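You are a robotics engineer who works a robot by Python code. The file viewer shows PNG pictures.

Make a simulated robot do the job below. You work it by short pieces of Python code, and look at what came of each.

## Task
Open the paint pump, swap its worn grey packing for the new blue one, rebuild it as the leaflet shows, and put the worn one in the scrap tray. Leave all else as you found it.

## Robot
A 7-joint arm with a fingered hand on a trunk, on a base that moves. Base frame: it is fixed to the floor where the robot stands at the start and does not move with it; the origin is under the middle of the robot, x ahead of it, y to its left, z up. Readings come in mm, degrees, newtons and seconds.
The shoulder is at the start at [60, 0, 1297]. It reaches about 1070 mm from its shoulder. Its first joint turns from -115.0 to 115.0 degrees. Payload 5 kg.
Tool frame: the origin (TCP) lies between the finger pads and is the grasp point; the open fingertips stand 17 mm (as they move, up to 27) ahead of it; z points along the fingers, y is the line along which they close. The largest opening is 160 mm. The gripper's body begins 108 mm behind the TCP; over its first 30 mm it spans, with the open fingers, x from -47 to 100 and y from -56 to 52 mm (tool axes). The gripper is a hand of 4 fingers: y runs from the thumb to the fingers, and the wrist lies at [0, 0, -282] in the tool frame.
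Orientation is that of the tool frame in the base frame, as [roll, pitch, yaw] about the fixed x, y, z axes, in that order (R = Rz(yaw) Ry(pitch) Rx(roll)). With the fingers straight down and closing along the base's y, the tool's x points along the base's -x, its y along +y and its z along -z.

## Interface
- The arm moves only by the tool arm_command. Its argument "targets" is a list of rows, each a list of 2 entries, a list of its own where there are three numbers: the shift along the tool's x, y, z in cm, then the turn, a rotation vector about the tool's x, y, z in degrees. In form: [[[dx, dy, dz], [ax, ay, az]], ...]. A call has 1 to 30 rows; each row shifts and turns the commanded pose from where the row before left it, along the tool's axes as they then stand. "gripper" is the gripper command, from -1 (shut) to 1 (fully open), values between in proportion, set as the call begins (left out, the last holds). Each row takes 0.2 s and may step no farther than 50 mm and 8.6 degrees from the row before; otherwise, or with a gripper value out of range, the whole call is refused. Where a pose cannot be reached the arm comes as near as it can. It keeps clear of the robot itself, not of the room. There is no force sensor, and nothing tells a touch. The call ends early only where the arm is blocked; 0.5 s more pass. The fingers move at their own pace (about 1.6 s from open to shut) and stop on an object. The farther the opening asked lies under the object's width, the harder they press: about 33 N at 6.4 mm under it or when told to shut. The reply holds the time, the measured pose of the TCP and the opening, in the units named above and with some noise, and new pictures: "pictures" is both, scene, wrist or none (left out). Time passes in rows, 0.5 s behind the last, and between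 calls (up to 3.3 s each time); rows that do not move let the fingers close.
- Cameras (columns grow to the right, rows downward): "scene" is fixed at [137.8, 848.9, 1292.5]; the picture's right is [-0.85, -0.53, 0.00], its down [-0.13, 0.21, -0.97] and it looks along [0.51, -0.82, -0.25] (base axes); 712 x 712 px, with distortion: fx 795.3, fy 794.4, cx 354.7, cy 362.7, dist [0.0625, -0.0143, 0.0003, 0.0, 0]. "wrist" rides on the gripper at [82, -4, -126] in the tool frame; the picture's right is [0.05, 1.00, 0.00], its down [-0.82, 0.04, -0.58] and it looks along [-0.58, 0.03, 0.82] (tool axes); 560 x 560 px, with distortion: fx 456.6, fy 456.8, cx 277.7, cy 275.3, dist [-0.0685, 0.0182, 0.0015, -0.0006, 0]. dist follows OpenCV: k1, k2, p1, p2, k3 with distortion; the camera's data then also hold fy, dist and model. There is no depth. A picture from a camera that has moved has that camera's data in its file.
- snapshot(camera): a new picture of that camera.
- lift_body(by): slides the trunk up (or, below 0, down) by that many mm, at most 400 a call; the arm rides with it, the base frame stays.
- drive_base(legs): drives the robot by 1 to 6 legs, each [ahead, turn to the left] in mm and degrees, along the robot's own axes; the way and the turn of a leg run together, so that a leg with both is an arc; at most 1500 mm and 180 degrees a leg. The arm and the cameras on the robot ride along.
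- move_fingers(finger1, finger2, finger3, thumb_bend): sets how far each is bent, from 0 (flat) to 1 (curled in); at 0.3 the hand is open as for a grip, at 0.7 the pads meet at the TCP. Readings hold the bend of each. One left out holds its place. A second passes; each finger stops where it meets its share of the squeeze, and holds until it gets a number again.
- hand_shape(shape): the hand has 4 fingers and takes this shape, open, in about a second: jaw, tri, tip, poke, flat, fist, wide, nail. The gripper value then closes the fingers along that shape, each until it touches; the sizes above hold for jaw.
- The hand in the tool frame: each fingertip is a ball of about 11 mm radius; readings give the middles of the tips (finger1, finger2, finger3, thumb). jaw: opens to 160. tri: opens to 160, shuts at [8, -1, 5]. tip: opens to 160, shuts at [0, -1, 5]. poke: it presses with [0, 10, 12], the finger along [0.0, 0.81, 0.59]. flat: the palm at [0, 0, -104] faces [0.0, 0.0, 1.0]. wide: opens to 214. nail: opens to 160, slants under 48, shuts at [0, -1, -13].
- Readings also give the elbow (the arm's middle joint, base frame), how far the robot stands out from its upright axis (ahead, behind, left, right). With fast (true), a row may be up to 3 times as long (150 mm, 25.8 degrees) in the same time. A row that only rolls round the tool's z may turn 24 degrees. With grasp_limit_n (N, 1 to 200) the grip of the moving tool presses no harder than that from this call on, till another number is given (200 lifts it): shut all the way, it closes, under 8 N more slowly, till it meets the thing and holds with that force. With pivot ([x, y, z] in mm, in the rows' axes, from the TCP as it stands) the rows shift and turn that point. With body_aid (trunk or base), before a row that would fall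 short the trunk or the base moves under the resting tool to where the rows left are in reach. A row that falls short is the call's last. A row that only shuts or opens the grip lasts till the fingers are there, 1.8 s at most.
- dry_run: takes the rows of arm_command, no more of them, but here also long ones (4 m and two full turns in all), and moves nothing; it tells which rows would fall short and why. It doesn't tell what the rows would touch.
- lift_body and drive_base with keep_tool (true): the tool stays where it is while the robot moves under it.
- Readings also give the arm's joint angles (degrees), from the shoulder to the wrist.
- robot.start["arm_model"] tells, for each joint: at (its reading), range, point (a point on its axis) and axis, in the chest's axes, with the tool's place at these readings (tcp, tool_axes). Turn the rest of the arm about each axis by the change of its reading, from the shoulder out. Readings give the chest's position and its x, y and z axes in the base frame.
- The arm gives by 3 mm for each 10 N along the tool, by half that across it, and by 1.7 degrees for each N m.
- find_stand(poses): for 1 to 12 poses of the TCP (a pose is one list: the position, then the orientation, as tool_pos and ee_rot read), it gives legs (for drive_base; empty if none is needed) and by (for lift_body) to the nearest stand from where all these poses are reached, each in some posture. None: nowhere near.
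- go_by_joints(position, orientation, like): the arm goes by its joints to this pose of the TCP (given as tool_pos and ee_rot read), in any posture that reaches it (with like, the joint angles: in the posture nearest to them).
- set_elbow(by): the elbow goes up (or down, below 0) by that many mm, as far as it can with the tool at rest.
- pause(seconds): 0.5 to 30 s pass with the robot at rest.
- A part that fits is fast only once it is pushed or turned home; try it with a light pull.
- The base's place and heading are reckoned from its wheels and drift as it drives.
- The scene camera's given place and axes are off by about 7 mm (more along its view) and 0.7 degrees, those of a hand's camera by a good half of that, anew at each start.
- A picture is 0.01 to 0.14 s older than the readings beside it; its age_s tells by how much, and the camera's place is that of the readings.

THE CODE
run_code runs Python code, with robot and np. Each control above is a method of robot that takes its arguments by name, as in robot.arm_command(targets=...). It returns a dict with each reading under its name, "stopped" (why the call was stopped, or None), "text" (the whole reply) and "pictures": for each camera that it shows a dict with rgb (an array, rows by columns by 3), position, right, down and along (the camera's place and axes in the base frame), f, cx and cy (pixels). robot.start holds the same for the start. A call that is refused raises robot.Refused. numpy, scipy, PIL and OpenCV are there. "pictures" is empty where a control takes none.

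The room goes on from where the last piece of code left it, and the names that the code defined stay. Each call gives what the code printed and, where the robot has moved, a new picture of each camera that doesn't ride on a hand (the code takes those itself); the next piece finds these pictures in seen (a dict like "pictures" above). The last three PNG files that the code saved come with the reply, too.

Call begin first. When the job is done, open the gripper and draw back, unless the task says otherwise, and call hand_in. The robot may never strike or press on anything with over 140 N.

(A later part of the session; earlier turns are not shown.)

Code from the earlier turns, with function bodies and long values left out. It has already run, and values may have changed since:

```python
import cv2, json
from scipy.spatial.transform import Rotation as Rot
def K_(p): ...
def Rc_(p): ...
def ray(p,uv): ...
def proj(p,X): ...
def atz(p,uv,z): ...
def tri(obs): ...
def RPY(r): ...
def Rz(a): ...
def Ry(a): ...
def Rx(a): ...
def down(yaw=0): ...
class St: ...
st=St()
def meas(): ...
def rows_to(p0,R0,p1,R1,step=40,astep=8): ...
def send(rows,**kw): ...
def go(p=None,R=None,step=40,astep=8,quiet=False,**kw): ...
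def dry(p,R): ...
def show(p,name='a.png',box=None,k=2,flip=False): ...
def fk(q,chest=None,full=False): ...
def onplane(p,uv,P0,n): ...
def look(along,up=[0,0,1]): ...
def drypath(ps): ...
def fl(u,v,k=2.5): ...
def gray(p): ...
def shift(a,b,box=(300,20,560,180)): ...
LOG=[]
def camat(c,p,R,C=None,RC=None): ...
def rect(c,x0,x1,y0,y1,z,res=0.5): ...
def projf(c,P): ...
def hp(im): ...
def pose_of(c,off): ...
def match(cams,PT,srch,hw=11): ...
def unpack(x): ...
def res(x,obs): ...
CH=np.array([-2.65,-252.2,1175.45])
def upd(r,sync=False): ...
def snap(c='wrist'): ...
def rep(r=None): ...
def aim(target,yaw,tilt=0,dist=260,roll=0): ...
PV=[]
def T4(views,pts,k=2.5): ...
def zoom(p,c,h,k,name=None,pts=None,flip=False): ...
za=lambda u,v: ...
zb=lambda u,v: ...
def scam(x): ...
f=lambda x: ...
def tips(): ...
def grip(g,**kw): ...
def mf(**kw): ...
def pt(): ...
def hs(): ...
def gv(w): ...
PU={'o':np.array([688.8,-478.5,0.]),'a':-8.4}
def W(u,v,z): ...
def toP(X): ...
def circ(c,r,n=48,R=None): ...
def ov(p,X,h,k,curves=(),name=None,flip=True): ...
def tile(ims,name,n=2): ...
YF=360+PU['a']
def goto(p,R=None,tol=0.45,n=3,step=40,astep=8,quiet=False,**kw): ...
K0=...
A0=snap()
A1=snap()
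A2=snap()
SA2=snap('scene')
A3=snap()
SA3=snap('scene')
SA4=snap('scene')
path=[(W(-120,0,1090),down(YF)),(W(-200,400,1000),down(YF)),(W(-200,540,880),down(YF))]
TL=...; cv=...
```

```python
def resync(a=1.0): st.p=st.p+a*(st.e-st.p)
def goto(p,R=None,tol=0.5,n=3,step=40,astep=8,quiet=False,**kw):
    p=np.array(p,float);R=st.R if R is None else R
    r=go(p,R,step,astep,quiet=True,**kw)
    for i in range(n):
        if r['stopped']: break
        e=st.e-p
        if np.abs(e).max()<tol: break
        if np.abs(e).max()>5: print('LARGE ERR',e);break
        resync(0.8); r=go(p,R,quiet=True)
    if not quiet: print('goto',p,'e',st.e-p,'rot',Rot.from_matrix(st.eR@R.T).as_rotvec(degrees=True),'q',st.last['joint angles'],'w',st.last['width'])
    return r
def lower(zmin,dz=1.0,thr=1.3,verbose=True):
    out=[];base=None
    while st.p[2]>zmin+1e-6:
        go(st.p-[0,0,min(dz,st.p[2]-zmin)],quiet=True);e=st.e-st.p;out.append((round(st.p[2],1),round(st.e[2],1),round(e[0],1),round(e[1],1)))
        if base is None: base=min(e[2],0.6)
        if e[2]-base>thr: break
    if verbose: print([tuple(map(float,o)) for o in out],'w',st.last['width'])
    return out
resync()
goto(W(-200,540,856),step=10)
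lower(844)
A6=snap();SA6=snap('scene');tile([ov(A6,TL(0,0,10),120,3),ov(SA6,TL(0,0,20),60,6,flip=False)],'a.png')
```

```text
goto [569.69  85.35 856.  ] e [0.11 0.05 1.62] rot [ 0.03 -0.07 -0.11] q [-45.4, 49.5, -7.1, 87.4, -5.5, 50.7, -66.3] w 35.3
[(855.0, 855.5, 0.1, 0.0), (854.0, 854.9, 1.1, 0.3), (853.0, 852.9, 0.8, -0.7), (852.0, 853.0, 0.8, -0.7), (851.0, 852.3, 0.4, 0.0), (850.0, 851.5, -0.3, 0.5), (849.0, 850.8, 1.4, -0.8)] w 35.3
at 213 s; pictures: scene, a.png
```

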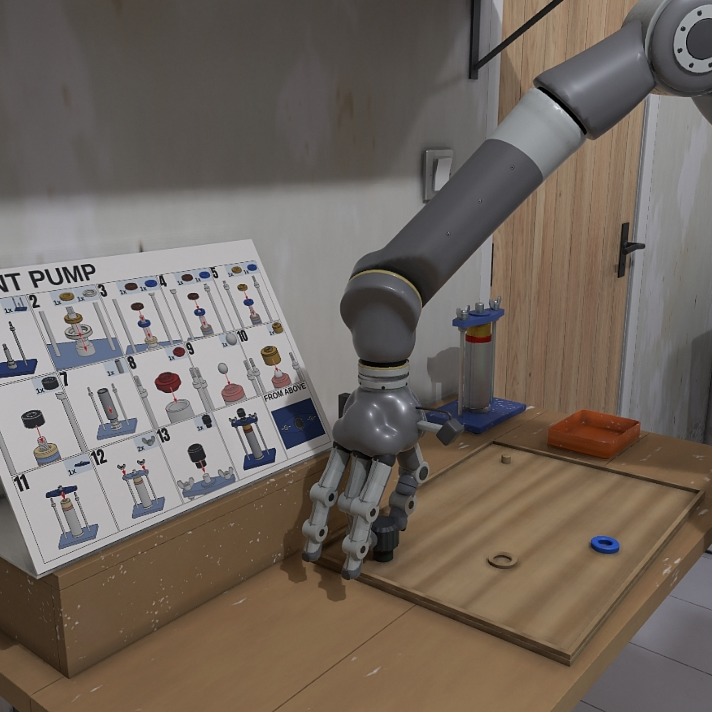

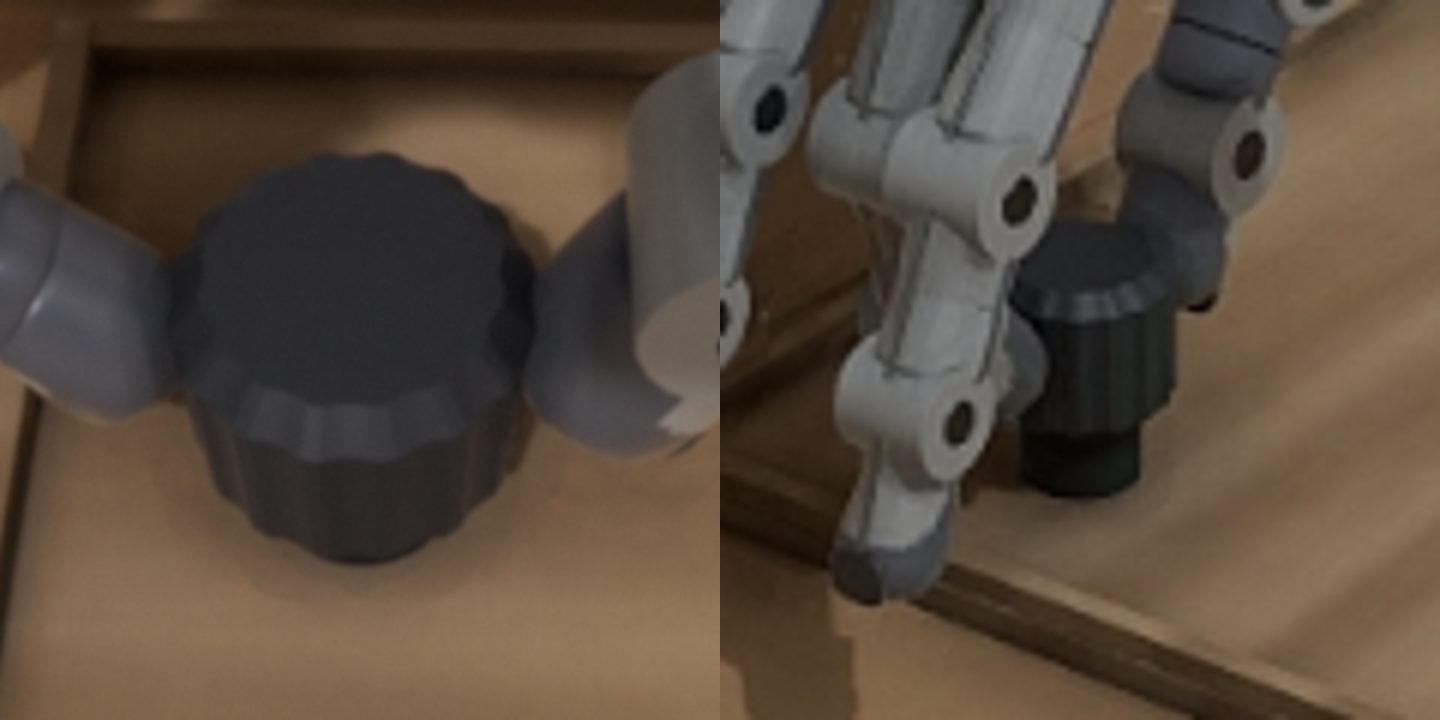

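```python
lower(845.5,thr=9)
print(st.last['tool_pos'])
```

```text
[(848.0, 848.8, 0.9, -1.2), (847.0, 849.2, 1.5, -0.7), (846.0, 848.5, 1.2, -1.0), (845.5, 848.5, 0.5, -0.7)] w 35.8
[569.8, 85.0, 849.3]
at 214 s; pictures: scene
```

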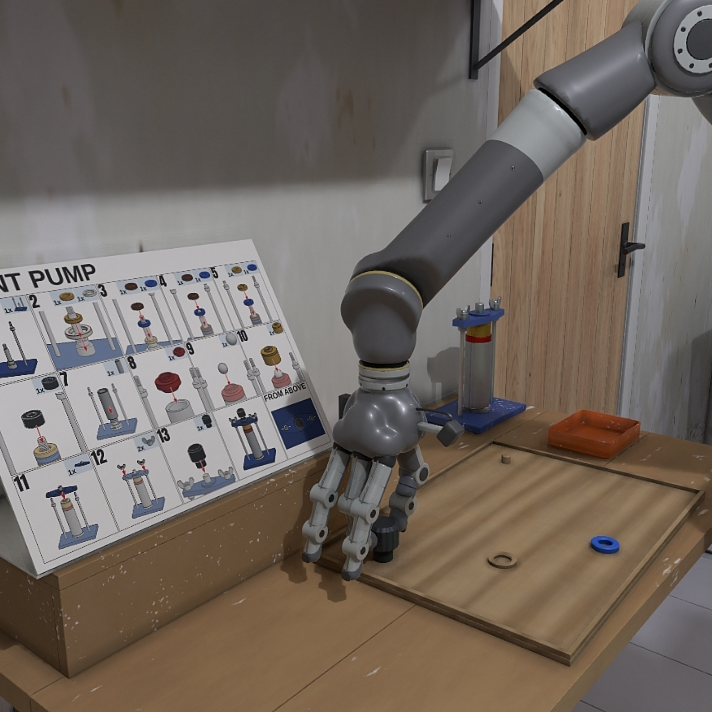

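```python
go(st.p+[0,0,2.3],quiet=True)
grip(gv(54));pt();print(st.e)
PARK={'knob':(st.e.copy(),st.R.copy())}
B0=snap()
go(st.p+[0,0,50],step=10);grip(gv(54),grasp_limit_n=200);pt()
B1=snap()
tile([ov(B0,PARK['knob'][0],120,3),ov(B1,PARK['knob'][0],120,3)],'a.png')
```

```text
53.7 tip [0.01, 0.57, 0.03, 0.57] [[29.4, 123.7, -14.1], [0.2, 37.0, 6.0], [-29.1, 123.0, -13.0], [0.1, -38.7, 3.2]]
[569.87  85.82 848.49]
t 217.6 est [569.54  84.54 898.9 ] err [-0.15 -0.81  1.1 ] [ 0.09 -0.15 -0.13] w 53.5 q [-46.4, 45.5, -8.6, 88.0, -6.2, 54.8, -67.9] elbz 1416.9 
53.5 tip [0.02, 0.57, 0.01, 0.57] [[30.1, 123.0, -12.8], [0.2, 37.0, 6.0], [-30.1, 124.8, -14.9], [0.1, -38.7, 3.2]]
at 218 s; pictures: scene, a.png
```

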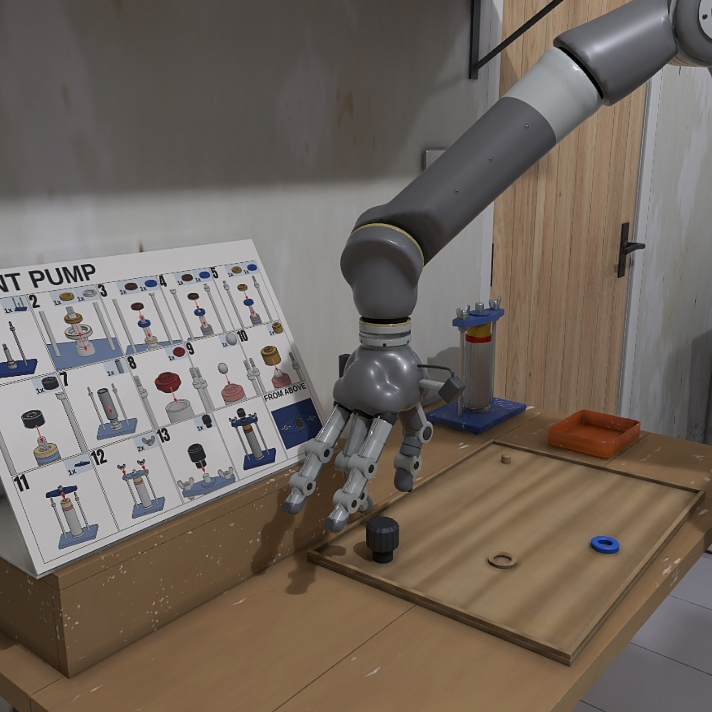

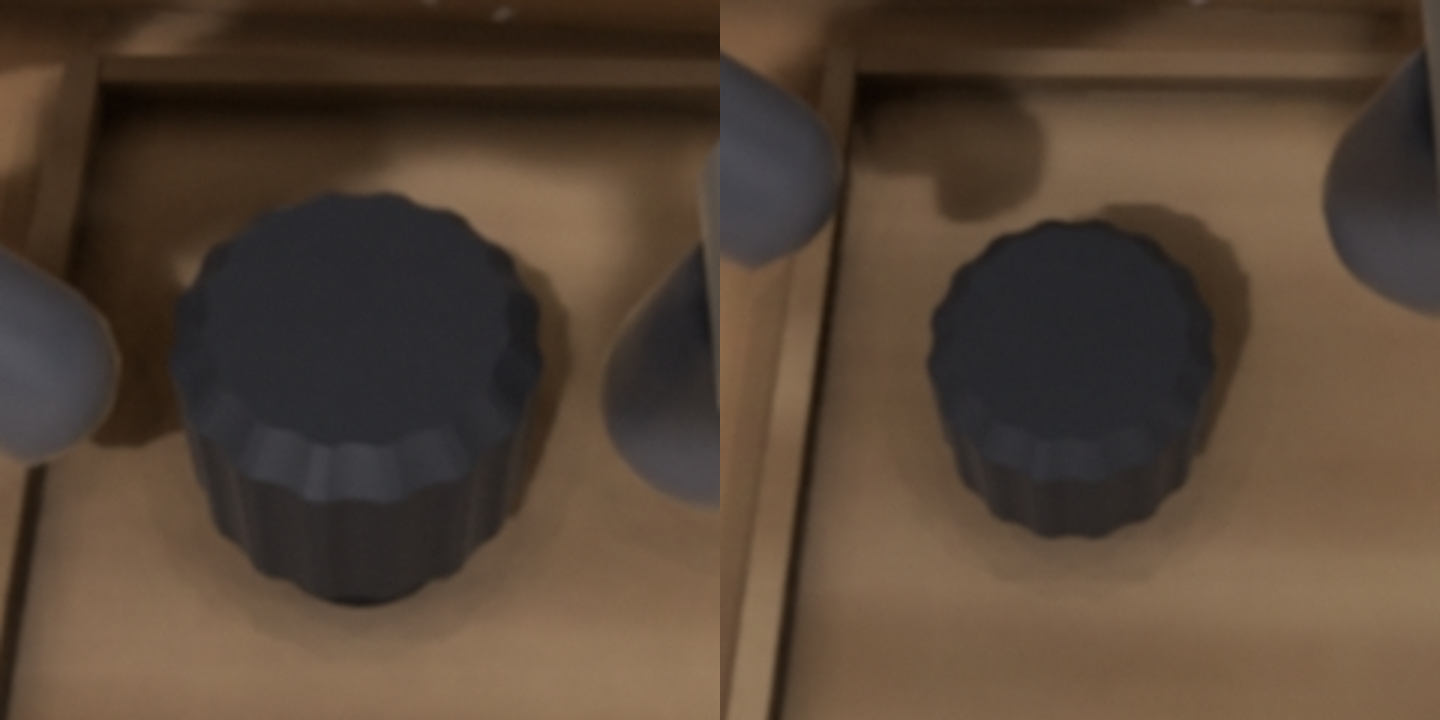

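```python
go(W(-260,400,1000),down(300))
upd(robot.hand_shape(shape='jaw'))
wi=[]
for g in [gv(48),gv(24),-1]:
    grip(g);upd(robot.pause(seconds=1));pt();wi.append(snap()['rgb'])
grip(gv(60))
mf(finger1=1,finger3=1);pt();upd(robot.pause(seconds=2));pt()
for b in [0.55,0.58,0.61,0.64,0.67,0.7,0.6,0.55]:
    mf(finger2=b,thumb_bend=b);pt();upd(robot.pause(seconds=1));pt()
wi.append(snap()['rgb'])
tile([np.rot90(i,2) for i in wi],'a.png')
```

```text
t 219.8 est [488.46 -44.56 999.36] err [-1.42 -0.18 -0.64] [ 0.17 -0.11 -0.26] w 53.5 q [-53.3, 21.7, -23.8, 113.8, -2.4, 54.4, -28.0] elbz 1520.5 
48.9 jaw [0.58, 0.58, 0.58, 0.58] [[29.9, 33.9, 6.4], [-0.4, 33.9, 6.1], [-29.7, 34.1, 6.1], [-0.5, -35.7, 4.3]]
23.6 jaw [0.64, 0.64, 0.64, 0.64] [[29.8, 22.3, 5.8], [-0.6, 22.1, 6.1], [-30.0, 22.9, 4.8], [-0.3, -25.3, 3.5]]
0.0 jaw [0.76, 0.69, 0.76, 0.71] [[29.3, -5.1, 0.6], [1.0, 11.9, 7.6], [-30.4, -4.8, 1.2], [0.2, -4.1, 2.7]]
32.8 fingers [0.81, 0.55, 0.81, 0.55] [[30.2, -9.9, -12.2], [0.3, 39.7, 6.8], [-30.1, -8.9, -11.4], [0.6, -43.0, 3.9]]
51.3 fingers [1.0, 0.55, 1.0, 0.38] [[30.1, -24.9, -52.2], [0.3, 39.7, 6.8], [-29.7, -24.6, -52.5], [0.6, -43.0, 3.9]]
43.8 fingers [1.0, 0.55, 1.0, 0.44] [[30.1, -24.9, -52.2], [0.3, 39.7, 6.8], [-29.7, -24.6, -52.5], [0.8, -33.6, -3.2]]
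42.4 fingers [1.0, 0.55, 1.0, 0.56] [[30.1, -24.9, -52.2], [0.3, 39.7, 6.8], [-29.7, -24.6, -52.5], [0.2, -30.9, -3.9]]
42.2 fingers [1.0, 0.57, 1.0, 0.58] [[30.1, -24.9, -52.2], [-0.2, 36.8, 7.4], [-29.7, -24.6, -52.5], [-0.2, -28.2, -3.9]]
42.2 fingers [1.0, 0.57, 1.0, 0.58] [[30.1, -24.9, -52.2], [-0.2, 36.8, 7.4], [-29.7, -24.6, -52.5], [-0.2, -28.2, -3.9]]
41.8 fingers [1.0, 0.61, 1.0, 0.62] [[30.1, -24.9, -52.2], [0.0, 29.2, 6.4], [-29.7, -24.6, -52.5], [0.3, -20.6, -4.1]]
41.8 fingers [1.0, 0.61, 1.0, 0.62] [[30.1, -24.9, -52.2], [0.0, 29.2, 6.4], [-29.7, -24.6, -52.5], [0.3, -20.6, -4.1]]
42.6 fingers [1.0, 0.64, 1.0, 0.66] [[30.1, -24.9, -52.2], [-0.5, 22.9, 6.1], [-29.7, -24.6, -52.5], [-0.2, -15.0, -5.5]]
41.6 fingers [1.0, 0.64, 1.0, 0.65] [[30.1, -24.9, -52.2], [-0.5, 22.9, 6.1], [-29.7, -24.6, -52.5], [-0.2, -15.0, -5.5]]
43.0 fingers [1.0, 0.67, 1.0, 0.68] [[30.1, -24.9, -52.2], [0.4, 16.6, 5.9], [-29.7, -24.6, -52.5], [0.0, -9.4, -4.7]]
43.3 fingers [1.0, 0.67, 1.0, 0.68] [[30.1, -24.9, -52.2], [0.4, 16.6, 5.9], [-29.7, -24.6, -52.5], [0.0, -9.4, -4.7]]
45.0 fingers [1.0, 0.69, 1.0, 0.72] [[30.1, -24.9, -52.2], [0.3, 13.8, 6.6], [-29.7, -24.6, -52.5], [-0.4, -4.7, -5.0]]
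44.6 fingers [1.0, 0.69, 1.0, 0.72] [[30.1, -24.9, -52.2], [0.3, 13.8, 6.6], [-29.7, -24.6, -52.5], [-0.4, -4.7, -5.0]]
41.4 fingers [1.0, 0.6, 1.0, 0.62] [[30.1, -24.9, -52.2], [0.1, 30.0, 6.3], [-29.7, -24.6, -52.5], [0.2, -20.5, -5.5]]
41.7 fingers [1.0, 0.6, 1.0, 0.61] [[30.1, -24.9, -52.2], [0.2, 31.3, 6.4], [-29.7, -24.6, -52.5], [0.0, -23.6, -4.2]]
42.8 fingers [1.0, 0.55, 1.0, 0.57] [[30.1, -24.9, -52.2], [0.2, 40.2, 6.0], [-29.7, -24.6, -52.5], [0.4, -31.0, -3.4]]
42.8 fingers [1.0, 0.55, 1.0, 0.46] [[30.1, -24.9, -52.2], [0.2, 40.2, 6.0], [-29.7, -24.6, -52.5], [0.4, -31.0, -3.4]]
at 249 s; pictures: scene, a.png
```

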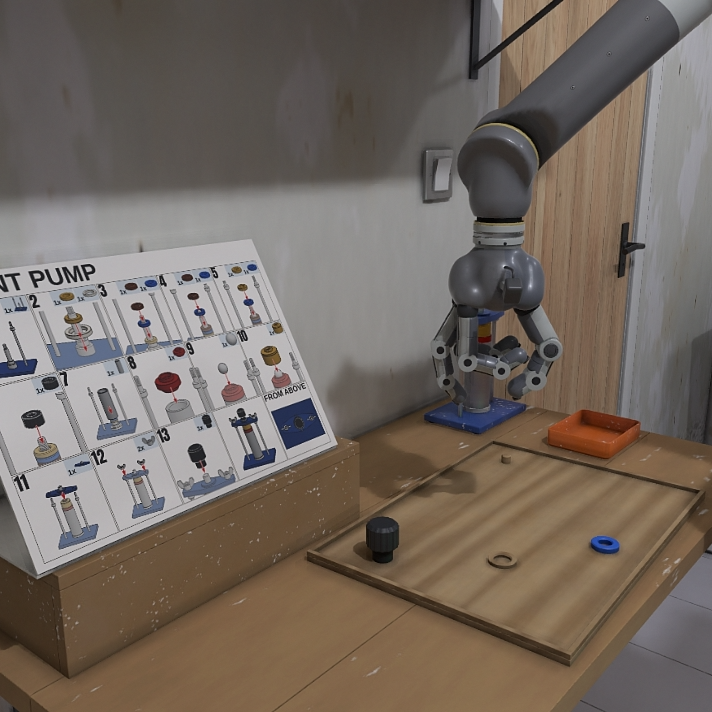

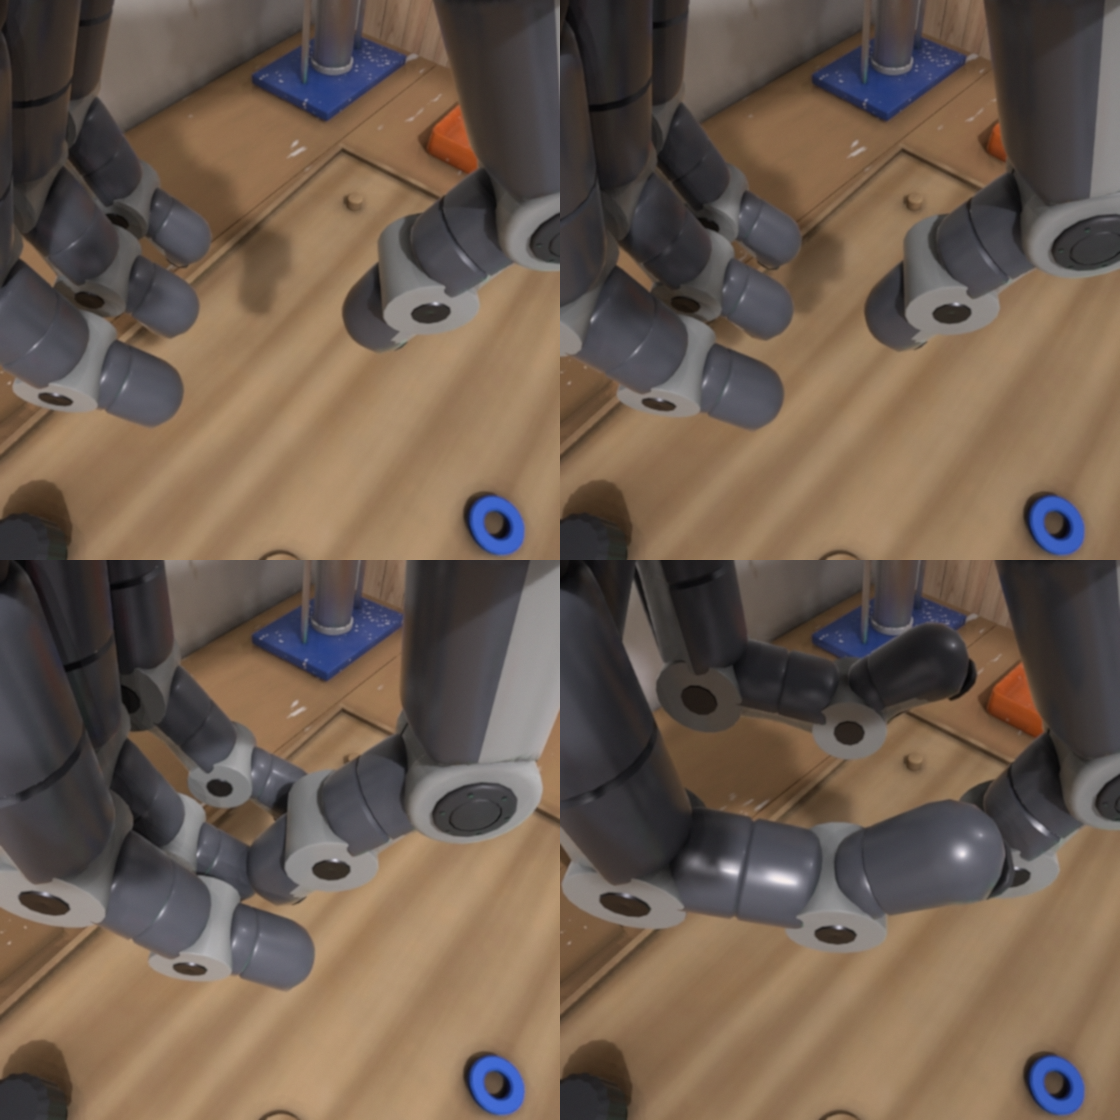

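```python
upd(robot.hand_shape(shape='tip'));grip(gv(50));pt()
path=[(W(-230,200,1060),down(180)),(W(-200,80,1060),down(98)),(W(0,56,1060),down(98))]
NV=[]
if drypath(path+[(W(0,56,1048),down(53)),(W(0,56,1048),down(143))]):
    for p,R in path[:-1]: go(p,R)
    resync(.7)
    for yw in (98,53,140):
        goto(W(0,56,1050),down(yw));NV.append(snap())
    def nutcv(v,dz=0,psi=0):
        c=[circ(W(0,v,1009+dz),8,36),circ(W(0,v,997+dz),8,36),circ(W(0,v,1013),3.5,16)]
        prof=np.array([(21.2,1014.5),(19.3,1020.5),(12.2,1020.5)])
        for s_ in(1,-1):
            for t_ in(1.8,-1.8):
                c.append(np.array([W(0,v,z+dz)+Rz(PU['a']+psi)@[t_,s_*r,0] for r,z in prof]))
        return c
    tile([ov(v,W(0,56,1010),70,6,nutcv(56)) for v in NV],'a.png')
    show(NV[0],'b.png',k=2,flip=True)
```

```text
49.6 tip [0.02, 0.58, 0.03, 0.57] [[29.8, 123.7, -13.4], [0.5, 34.3, 6.8], [-29.7, 122.9, -11.5], [0.3, -37.9, 3.4]]
every row is in reach

t 256.4 est [ 489.49 -247.45 1061.15] err [-0.86 -0.83  1.15] [ 0.02  0.04 -0.15] w 50.4 q [-60.9, 15.4, -59.0, 119.0, -0.8, 63.3, 59.5] elbz 1542.6 
t 259.1 est [ 501.85 -369.5  1059.8 ] err [-0.64  0.21 -0.2 ] [-0.    0.07 -0.18] w 50.4 q [-53.7, 32.5, -76.3, 114.6, 15.7, 73.3, 106.2] elbz 1497.7 
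goto [ 696.84 -422.68 1050.  ] e [-0.42 -0.56 -0.06] rot [-0.05  0.   -0.03] q [-23.5, 53.8, -58.9, 71.8, 17.2, 92.9, 104.9] w 50.4
goto [ 696.84 -422.68 1050.  ] e [ 0.14 -0.35 -0.27] rot [-0.01 -0.02  0.19] q [-26.8, 59.8, -69.6, 71.6, 24.2, 99.4, 142.8] w 50.4
goto [ 696.84 -422.68 1050.  ] e [ 0.15  0.27 -0.42] rot [-0.03 -0.34  0.16] q [-19.2, 49.0, -48.1, 72.1, 10.4, 87.5, 69.3] w 50.4
at 267 s; pictures: scene, a.png, b.png
```

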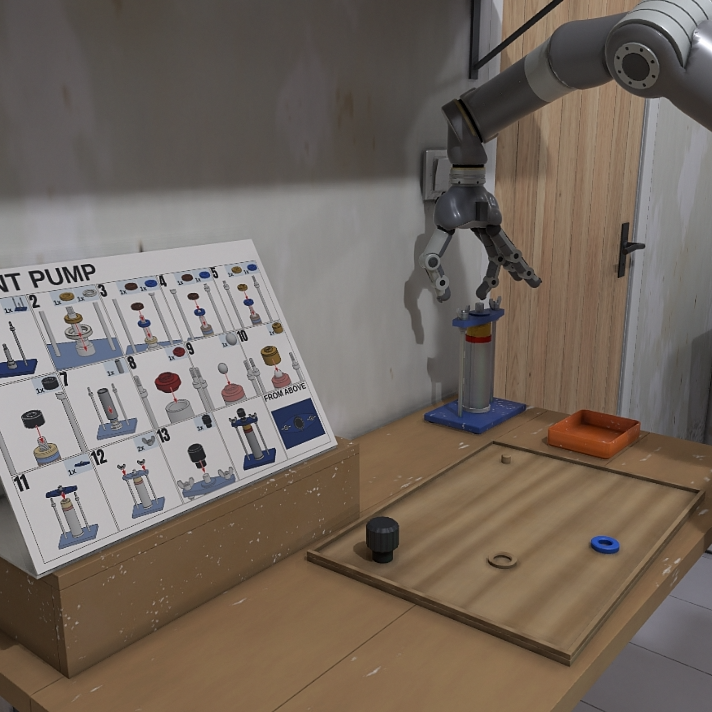

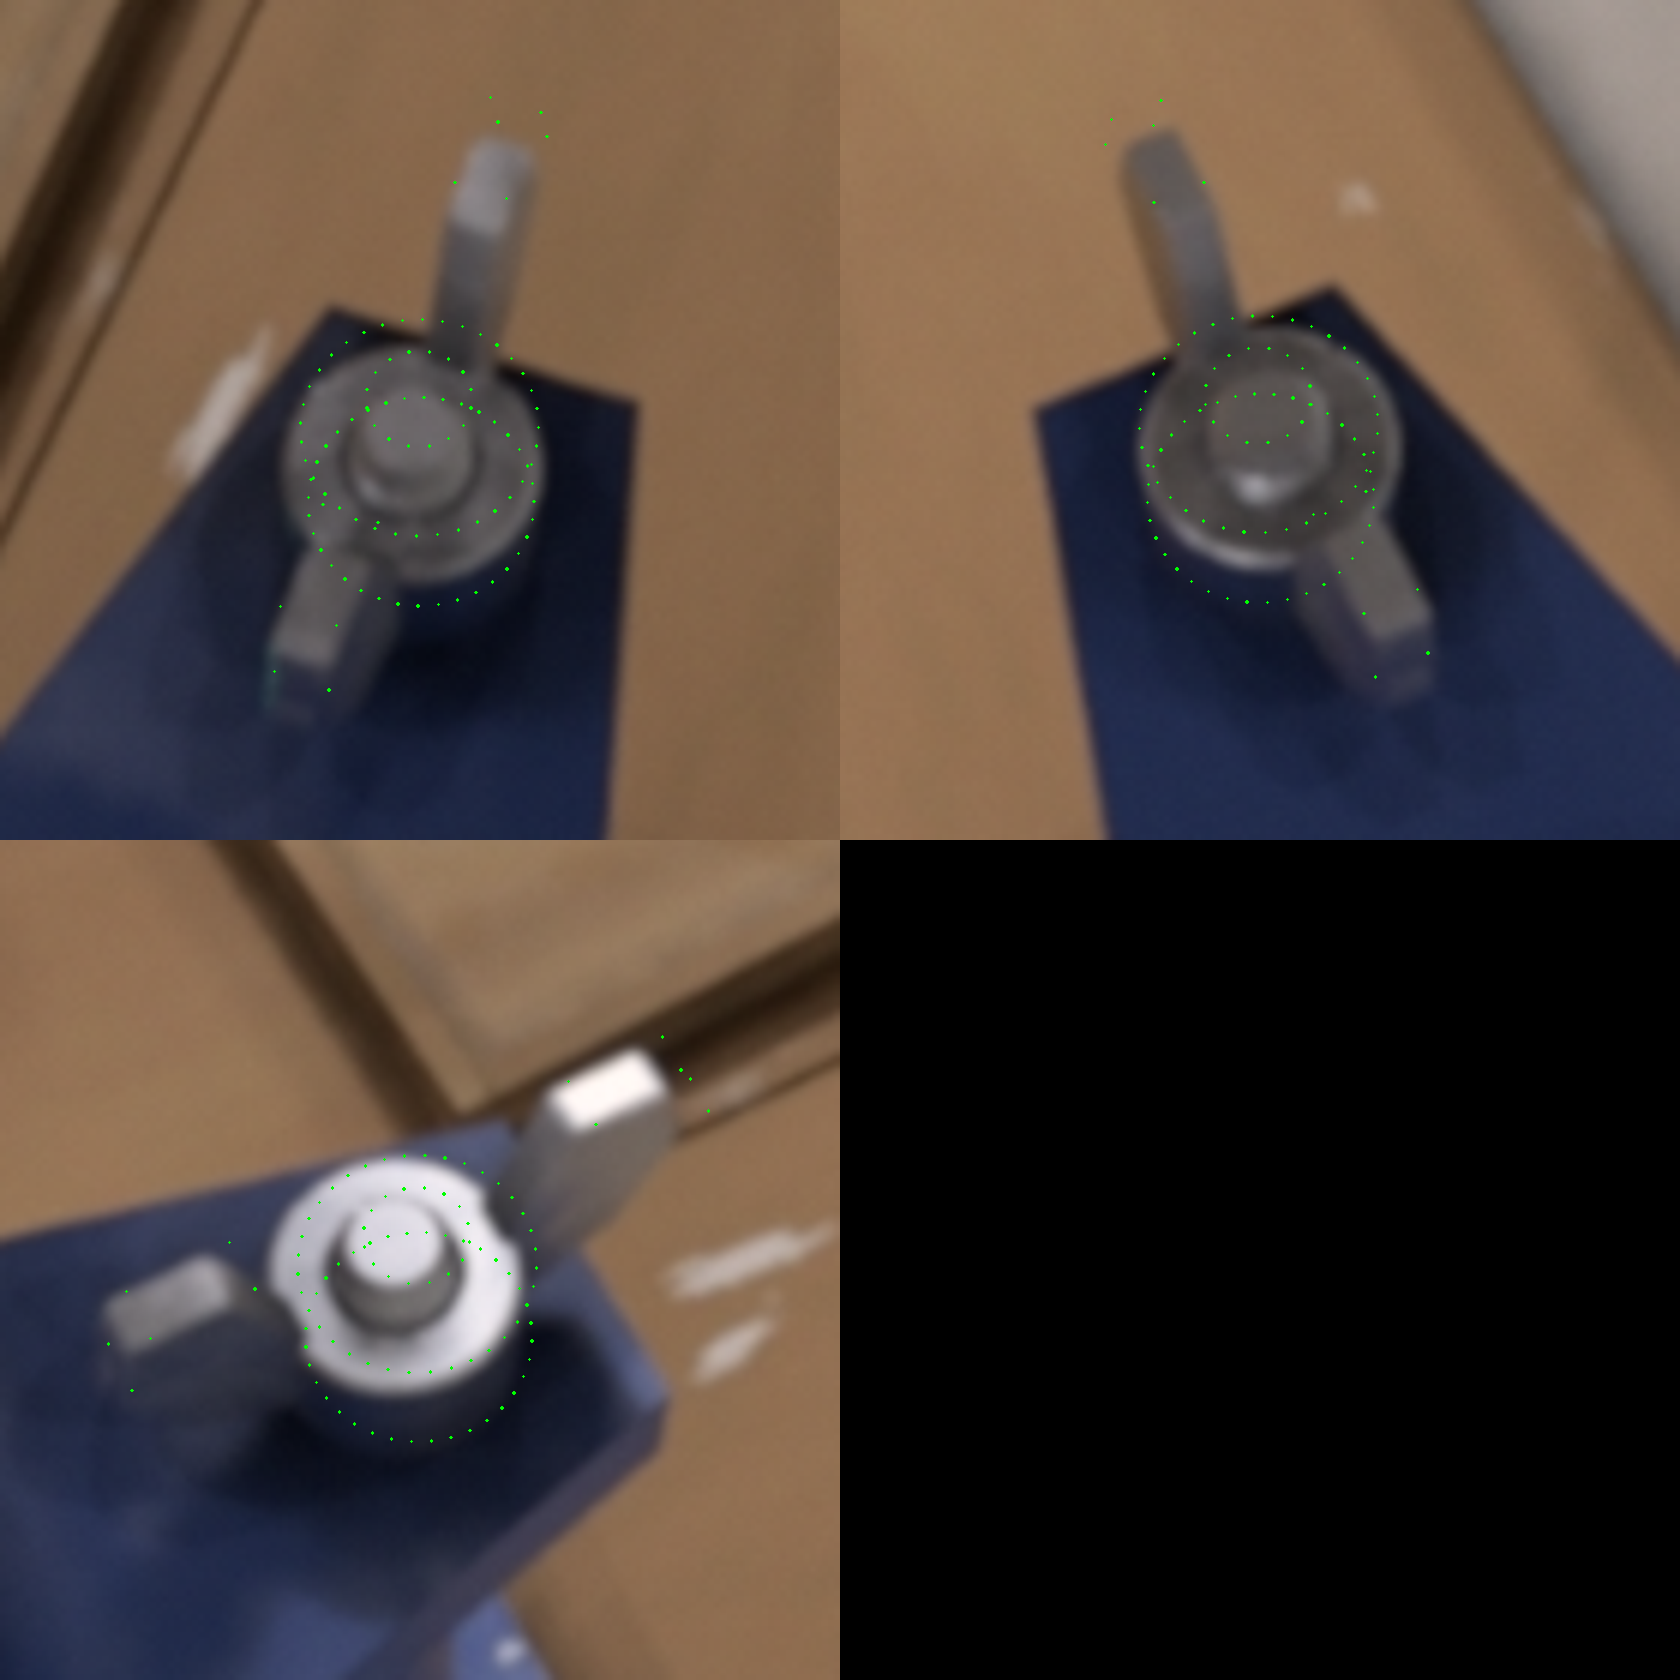

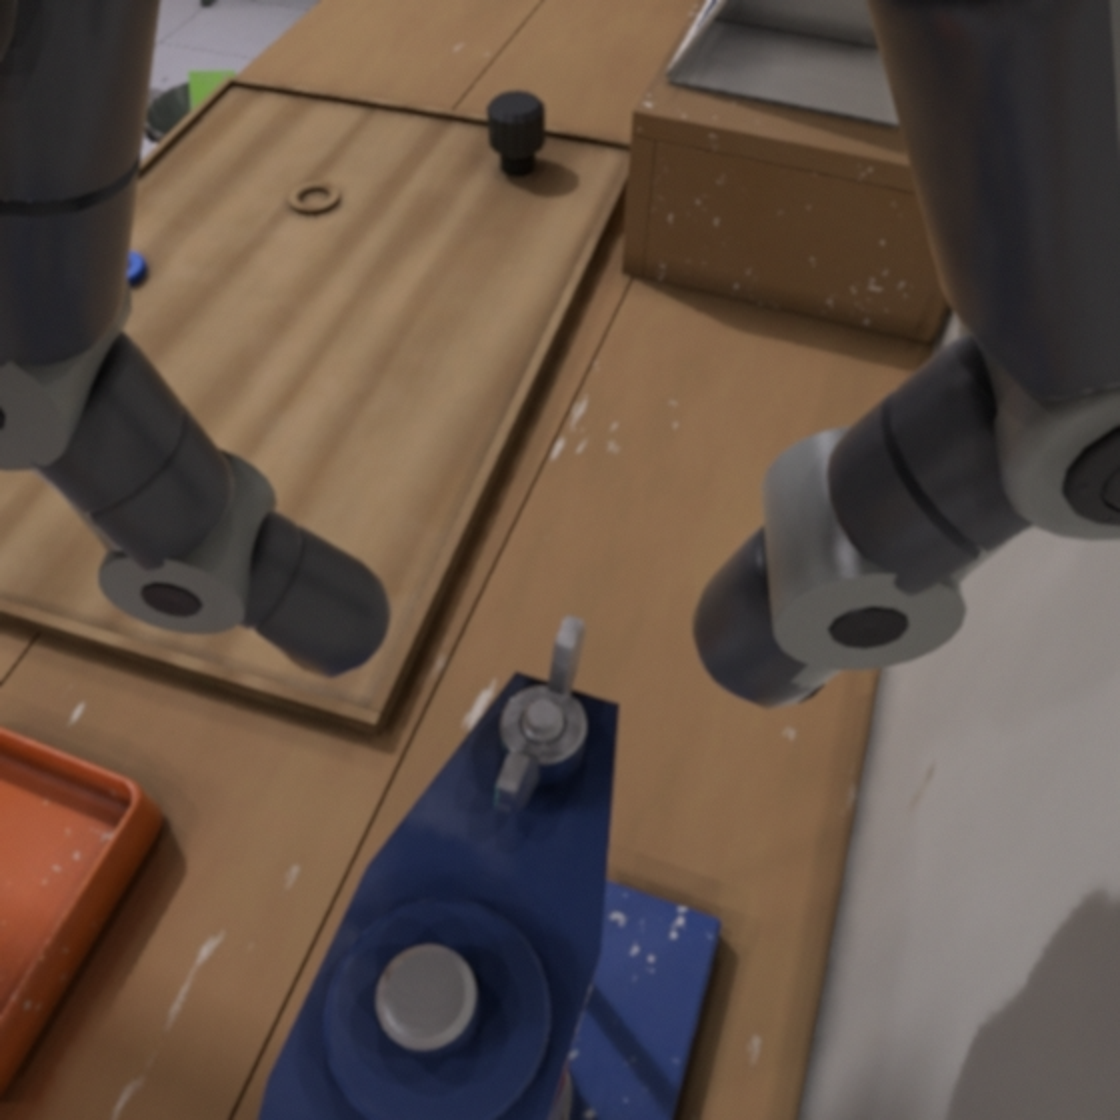

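```python
def uz(p,X,h,k,u,v,flip=True):
    c=projf(p,X);x0,y0=int(round(c[0]-h)),int(round(c[1]-h));n=2*h*k
    u%=n;v%=n
    if flip:u,v=n-u,n-v
    return (x0+u/k-.5,y0+v/k-.5)
Xc=W(0,56,1010)
o1=[(v,uz(v,Xc,70,6,*q)) for v,q in zip(NV,[(413,432),(1268,418),(394,1243)])]
o2=[(v,uz(v,Xc,70,6,*q)) for v,q in zip(NV,[(413,464),(1269,446),(396,1273)])]
for o in(o1,o2):
    X,e=tri(o);print(toP(X),e)
    print([toP(atz(v,q,1012.5 if o is o1 else 1008.5)) for v,q in o])
for t,d_,p_ in LOG[-10:]: print(t,d_,p_)
print(st.last['chest position'],st.last['chest axes'])
# pump plate check by rectification
def rectP(c,u0,u1,v0,v1,z,res=0.25,o=None):
    us=np.arange(u1,u0,-res);vs=np.arange(v1,v0,-res);V_,U_=np.meshgrid(vs,us)
    P_=np.stack([U_,V_,np.full(U_.shape,z)],-1)@Rz(PU['a']).T+PU['o']
    uv=projf(c,P_).astype(np.float32);return cv2.remap(c['rgb'],uv[...,0],uv[...,1],cv2.INTER_CUBIC)
tile([rectP(v,-80,80,-100,100,813.5,.4) for v in (PV[0],PV[1],PV[2],PV[3],K0,NV[0],NV[1],NV[2])],'a.png',3)
```

```text
[   0.01   54.23 1012.63] [0.5, 0.1, 0.4]
[array([   0.36,   53.82, 1012.5 ]), array([  -0.01,   54.43, 1012.5 ]), array([  -0.41,   54.53, 1012.5 ])]
[   0.05   54.22 1008.07] [0.7, 0.2, 0.4]
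[array([   0.47,   53.4 , 1008.5 ]), array([  -0.03,   54.3 , 1008.5 ]), array([  -0.13,   54.46, 1008.5 ])]
259.1 [-0.07  0.67  0.27] [ 501.87 -369.67 1059.73]
260.8 [0.44 0.14 1.06] [ 699.16 -421.44 1051.54]
261.3 [0.45 0.82 1.59] [ 696.95 -423.12 1050.51]
261.6 [0.52 0.21 0.14] [ 696.28 -423.31 1049.96]
261.9 [0.63 0.31 0.21] [ 696.27 -423.31 1049.89]
263.5 [-0.25  0.61  1.71] [ 696.25 -423.31 1049.39]
263.7 [-0.25  0.51  1.62] [ 696.25 -423.31 1049.38]
264.4 [-1.31 -0.36  2.36] [ 697.31 -422.94 1049.14]
266.9 [-1.41 -0.16  1.32] [ 697.41 -423.14 1050.68]
267.4 [-1.19 -0.93  1.9 ] [ 697.29 -422.17 1049.1 ]
[-2.5, -252.2, 1175.3] [[0.9934, -0.1143, -0.0001], [0.1143, 0.9934, -0.0001], [0.0001, 0.0, 1.0]]
at 267 s; pictures: a.png
```

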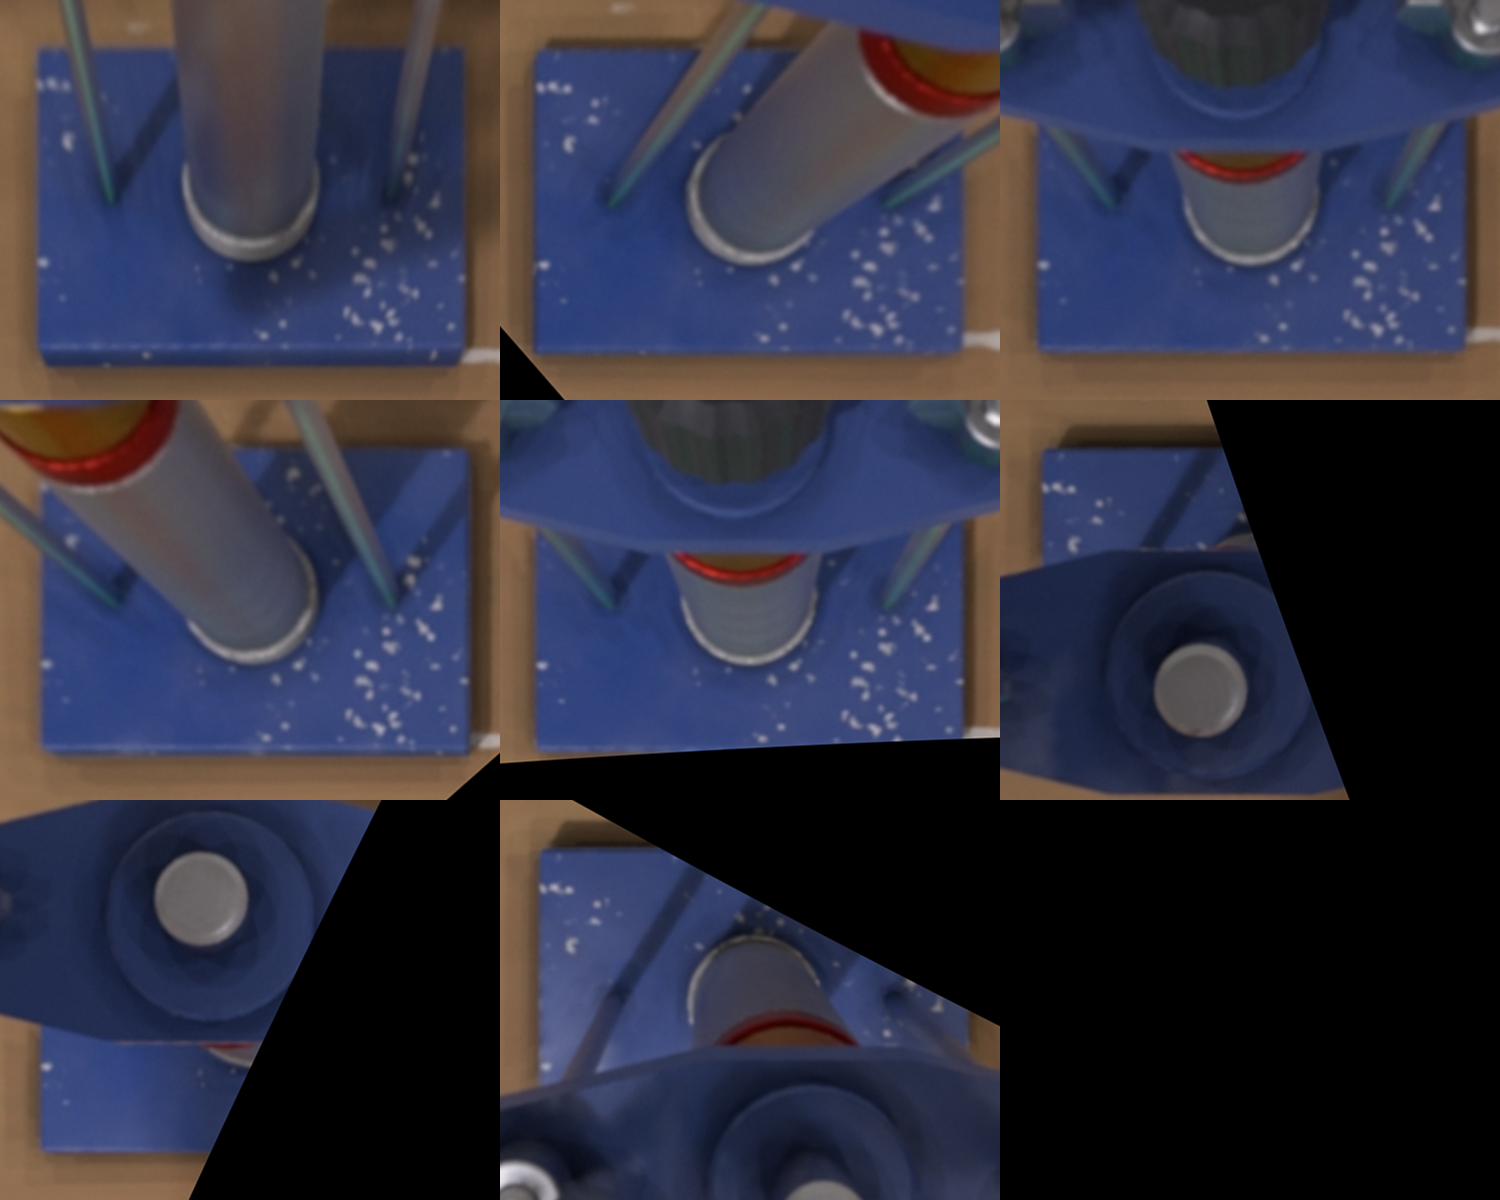

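```python
def sph(c,X,r,n=60):
    d=np.array(X)-c['position'];D=np.linalg.norm(d);d=d/D;a=np.cross(d,[0.3,0.5,0.8]);a/=np.linalg.norm(a);b=np.cross(d,a);t=np.linspace(0,2*np.pi,n,endpoint=False)
    rr=r*np.sqrt(1-(r/D)**2);return X-d*r*r/D+rr*(np.outer(np.cos(t),a)+np.outer(np.sin(t),b))
v=NV[0];p_,R_=v['est'];print(v['tips'],NV[1]['tips'])
f2=p_+R_@[0,34.6,6.2];th=p_+R_@[0,-37.6,3.9]
tile([ov(v,f2,55,7,[sph(v,f2,10)]),ov(v,th,55,7,[sph(v,th,12)])],'a.png')
```

```text
[[30.6, 125.4, -15.8], [0.0, 36.1, 6.4], [-29.7, 122.9, -11.5], [0.3, -37.9, 3.4]] [[30.6, 125.4, -15.8], [0.0, 36.1, 6.4], [-29.7, 122.9, -11.5], [0.3, -37.9, 3.4]]
at 267 s; pictures: a.png
```

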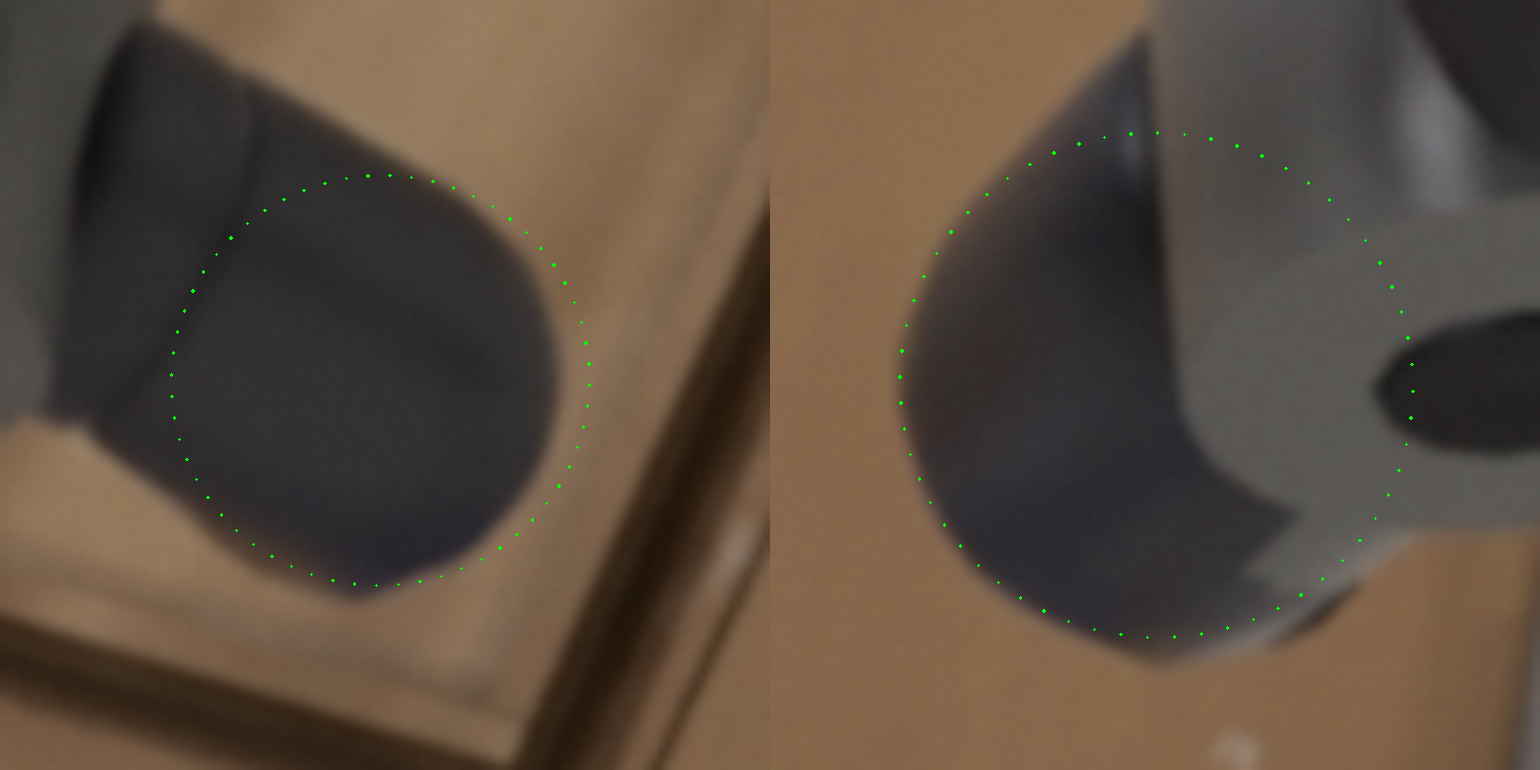

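```python
RL_=np.array([0.0,54.3])
grip(gv(26));pt()
goto(W(*RL_,1045),down(81.6))
goto(W(*RL_,1019),step=5)
lower(1017.3,thr=9)
N0=snap();SN0=snap('scene')
tile([ov(N0,W(*RL_,1010),100,4),zoom(SN0,(468,312),40,10)],'a.png')
```

```text
26.0 tip [0.01, 0.64, 0.03, 0.63] [[30.6, 125.4, -15.8], [-0.6, 21.5, 5.3], [-30.3, 121.4, -12.7], [0.2, -25.3, 3.6]]
goto [ 696.59 -424.36 1045.  ] e [-0.33  0.57 -0.72] rot [-0.22 -0.29  0.28] q [-25.3, 56.2, -63.2, 72.6, 20.9, 94.0, 118.4] w 26.6
goto [ 696.59 -424.36 1019.  ] e [ 0.47  0.27 -0.92] rot [-0.09 -0.33  0.26] q [-25.2, 57.8, -62.3, 73.9, 23.5, 91.1, 118.8] w 26.6
[(1018.0, 1016.8, 0.7, 0.5), (1017.3, 1017.1, 0.2, 0.1)] w 26.6
at 276 s; pictures: scene, a.png
```

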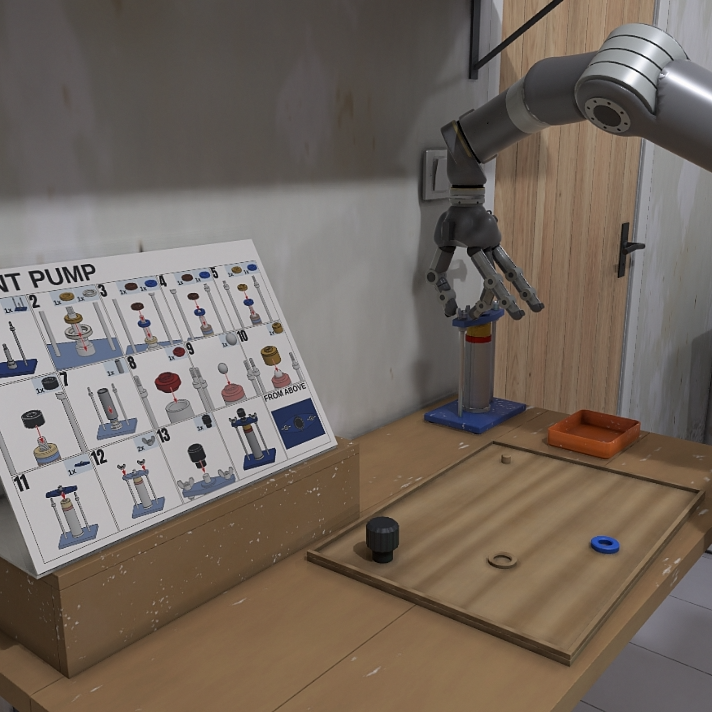

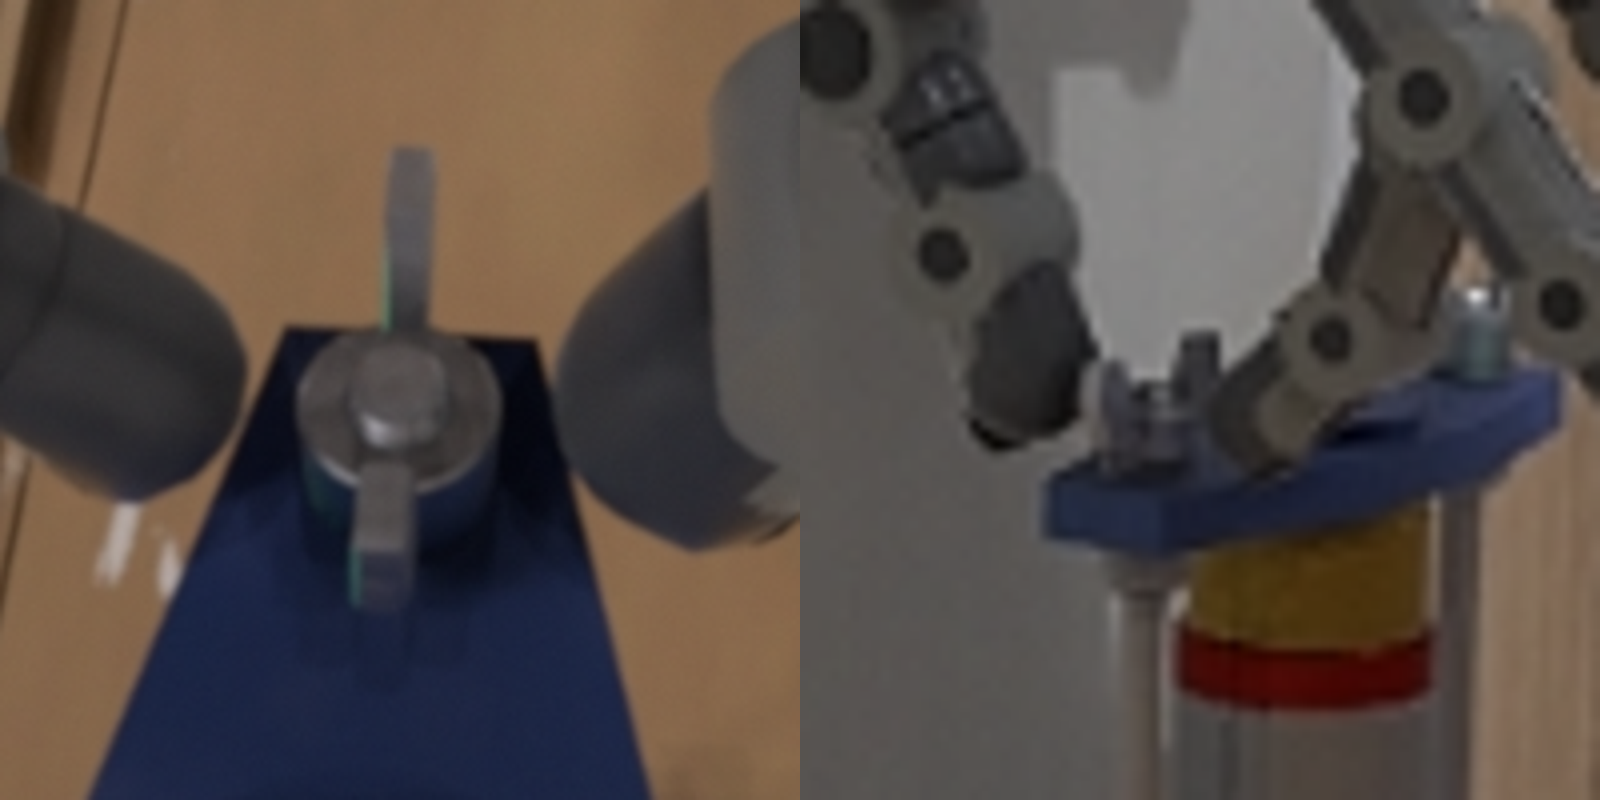

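```python
def yawof(R): return (np.degrees(np.arctan2(-R[1,0],-R[0,0])))%360
def hold(n=2): return upd(robot.arm_command(targets=[[[0,0,0],[0,0,0]]]*n))
grip(-1,grasp_limit_n=20);upd(robot.pause(seconds=0.7));pt();rep()
N1=snap();SN1=snap('scene')
go(R=down(101.6),astep=4);pt()
N2=snap();SN2=snap('scene')
tile([ov(N1,W(*RL_,1010),100,4),zoom(SN1,(480,350),100,4),ov(N2,W(*RL_,1010),100,4),zoom(SN2,(480,350),100,4)],'a.png')
```

```text
12.0 tip [0.11, 0.67, 0.12, 0.67] [[29.5, 113.8, -6.2], [-0.1, 16.3, 6.1], [-29.5, 113.3, -6.2], [0.3, -18.7, 4.1]]
t 278.4 est [ 697.08 -423.99 1017.62] err [0.48 0.37 0.32] [-0.24 -0.32  0.29] w 12.0 q [-25.2, 57.9, -62.3, 73.9, 23.5, 91.0, 118.8] elbz 1365.6 
t 279.8 est [ 696.95 -423.87 1019.1 ] err [0.36 0.48 1.8 ] [ 0.12 -0.3  -0.11] w 11.3 q [-23.2, 55.1, -57.2, 73.8, 20.0, 88.5, 102.2] elbz 1378.7 
11.3 tip [0.12, 0.68, 0.11, 0.67] [[30.1, 112.1, -5.1], [-0.6, 14.9, 6.4], [-29.5, 113.3, -6.2], [-0.1, -17.1, 4.0]]
at 280 s; pictures: scene, a.png
```

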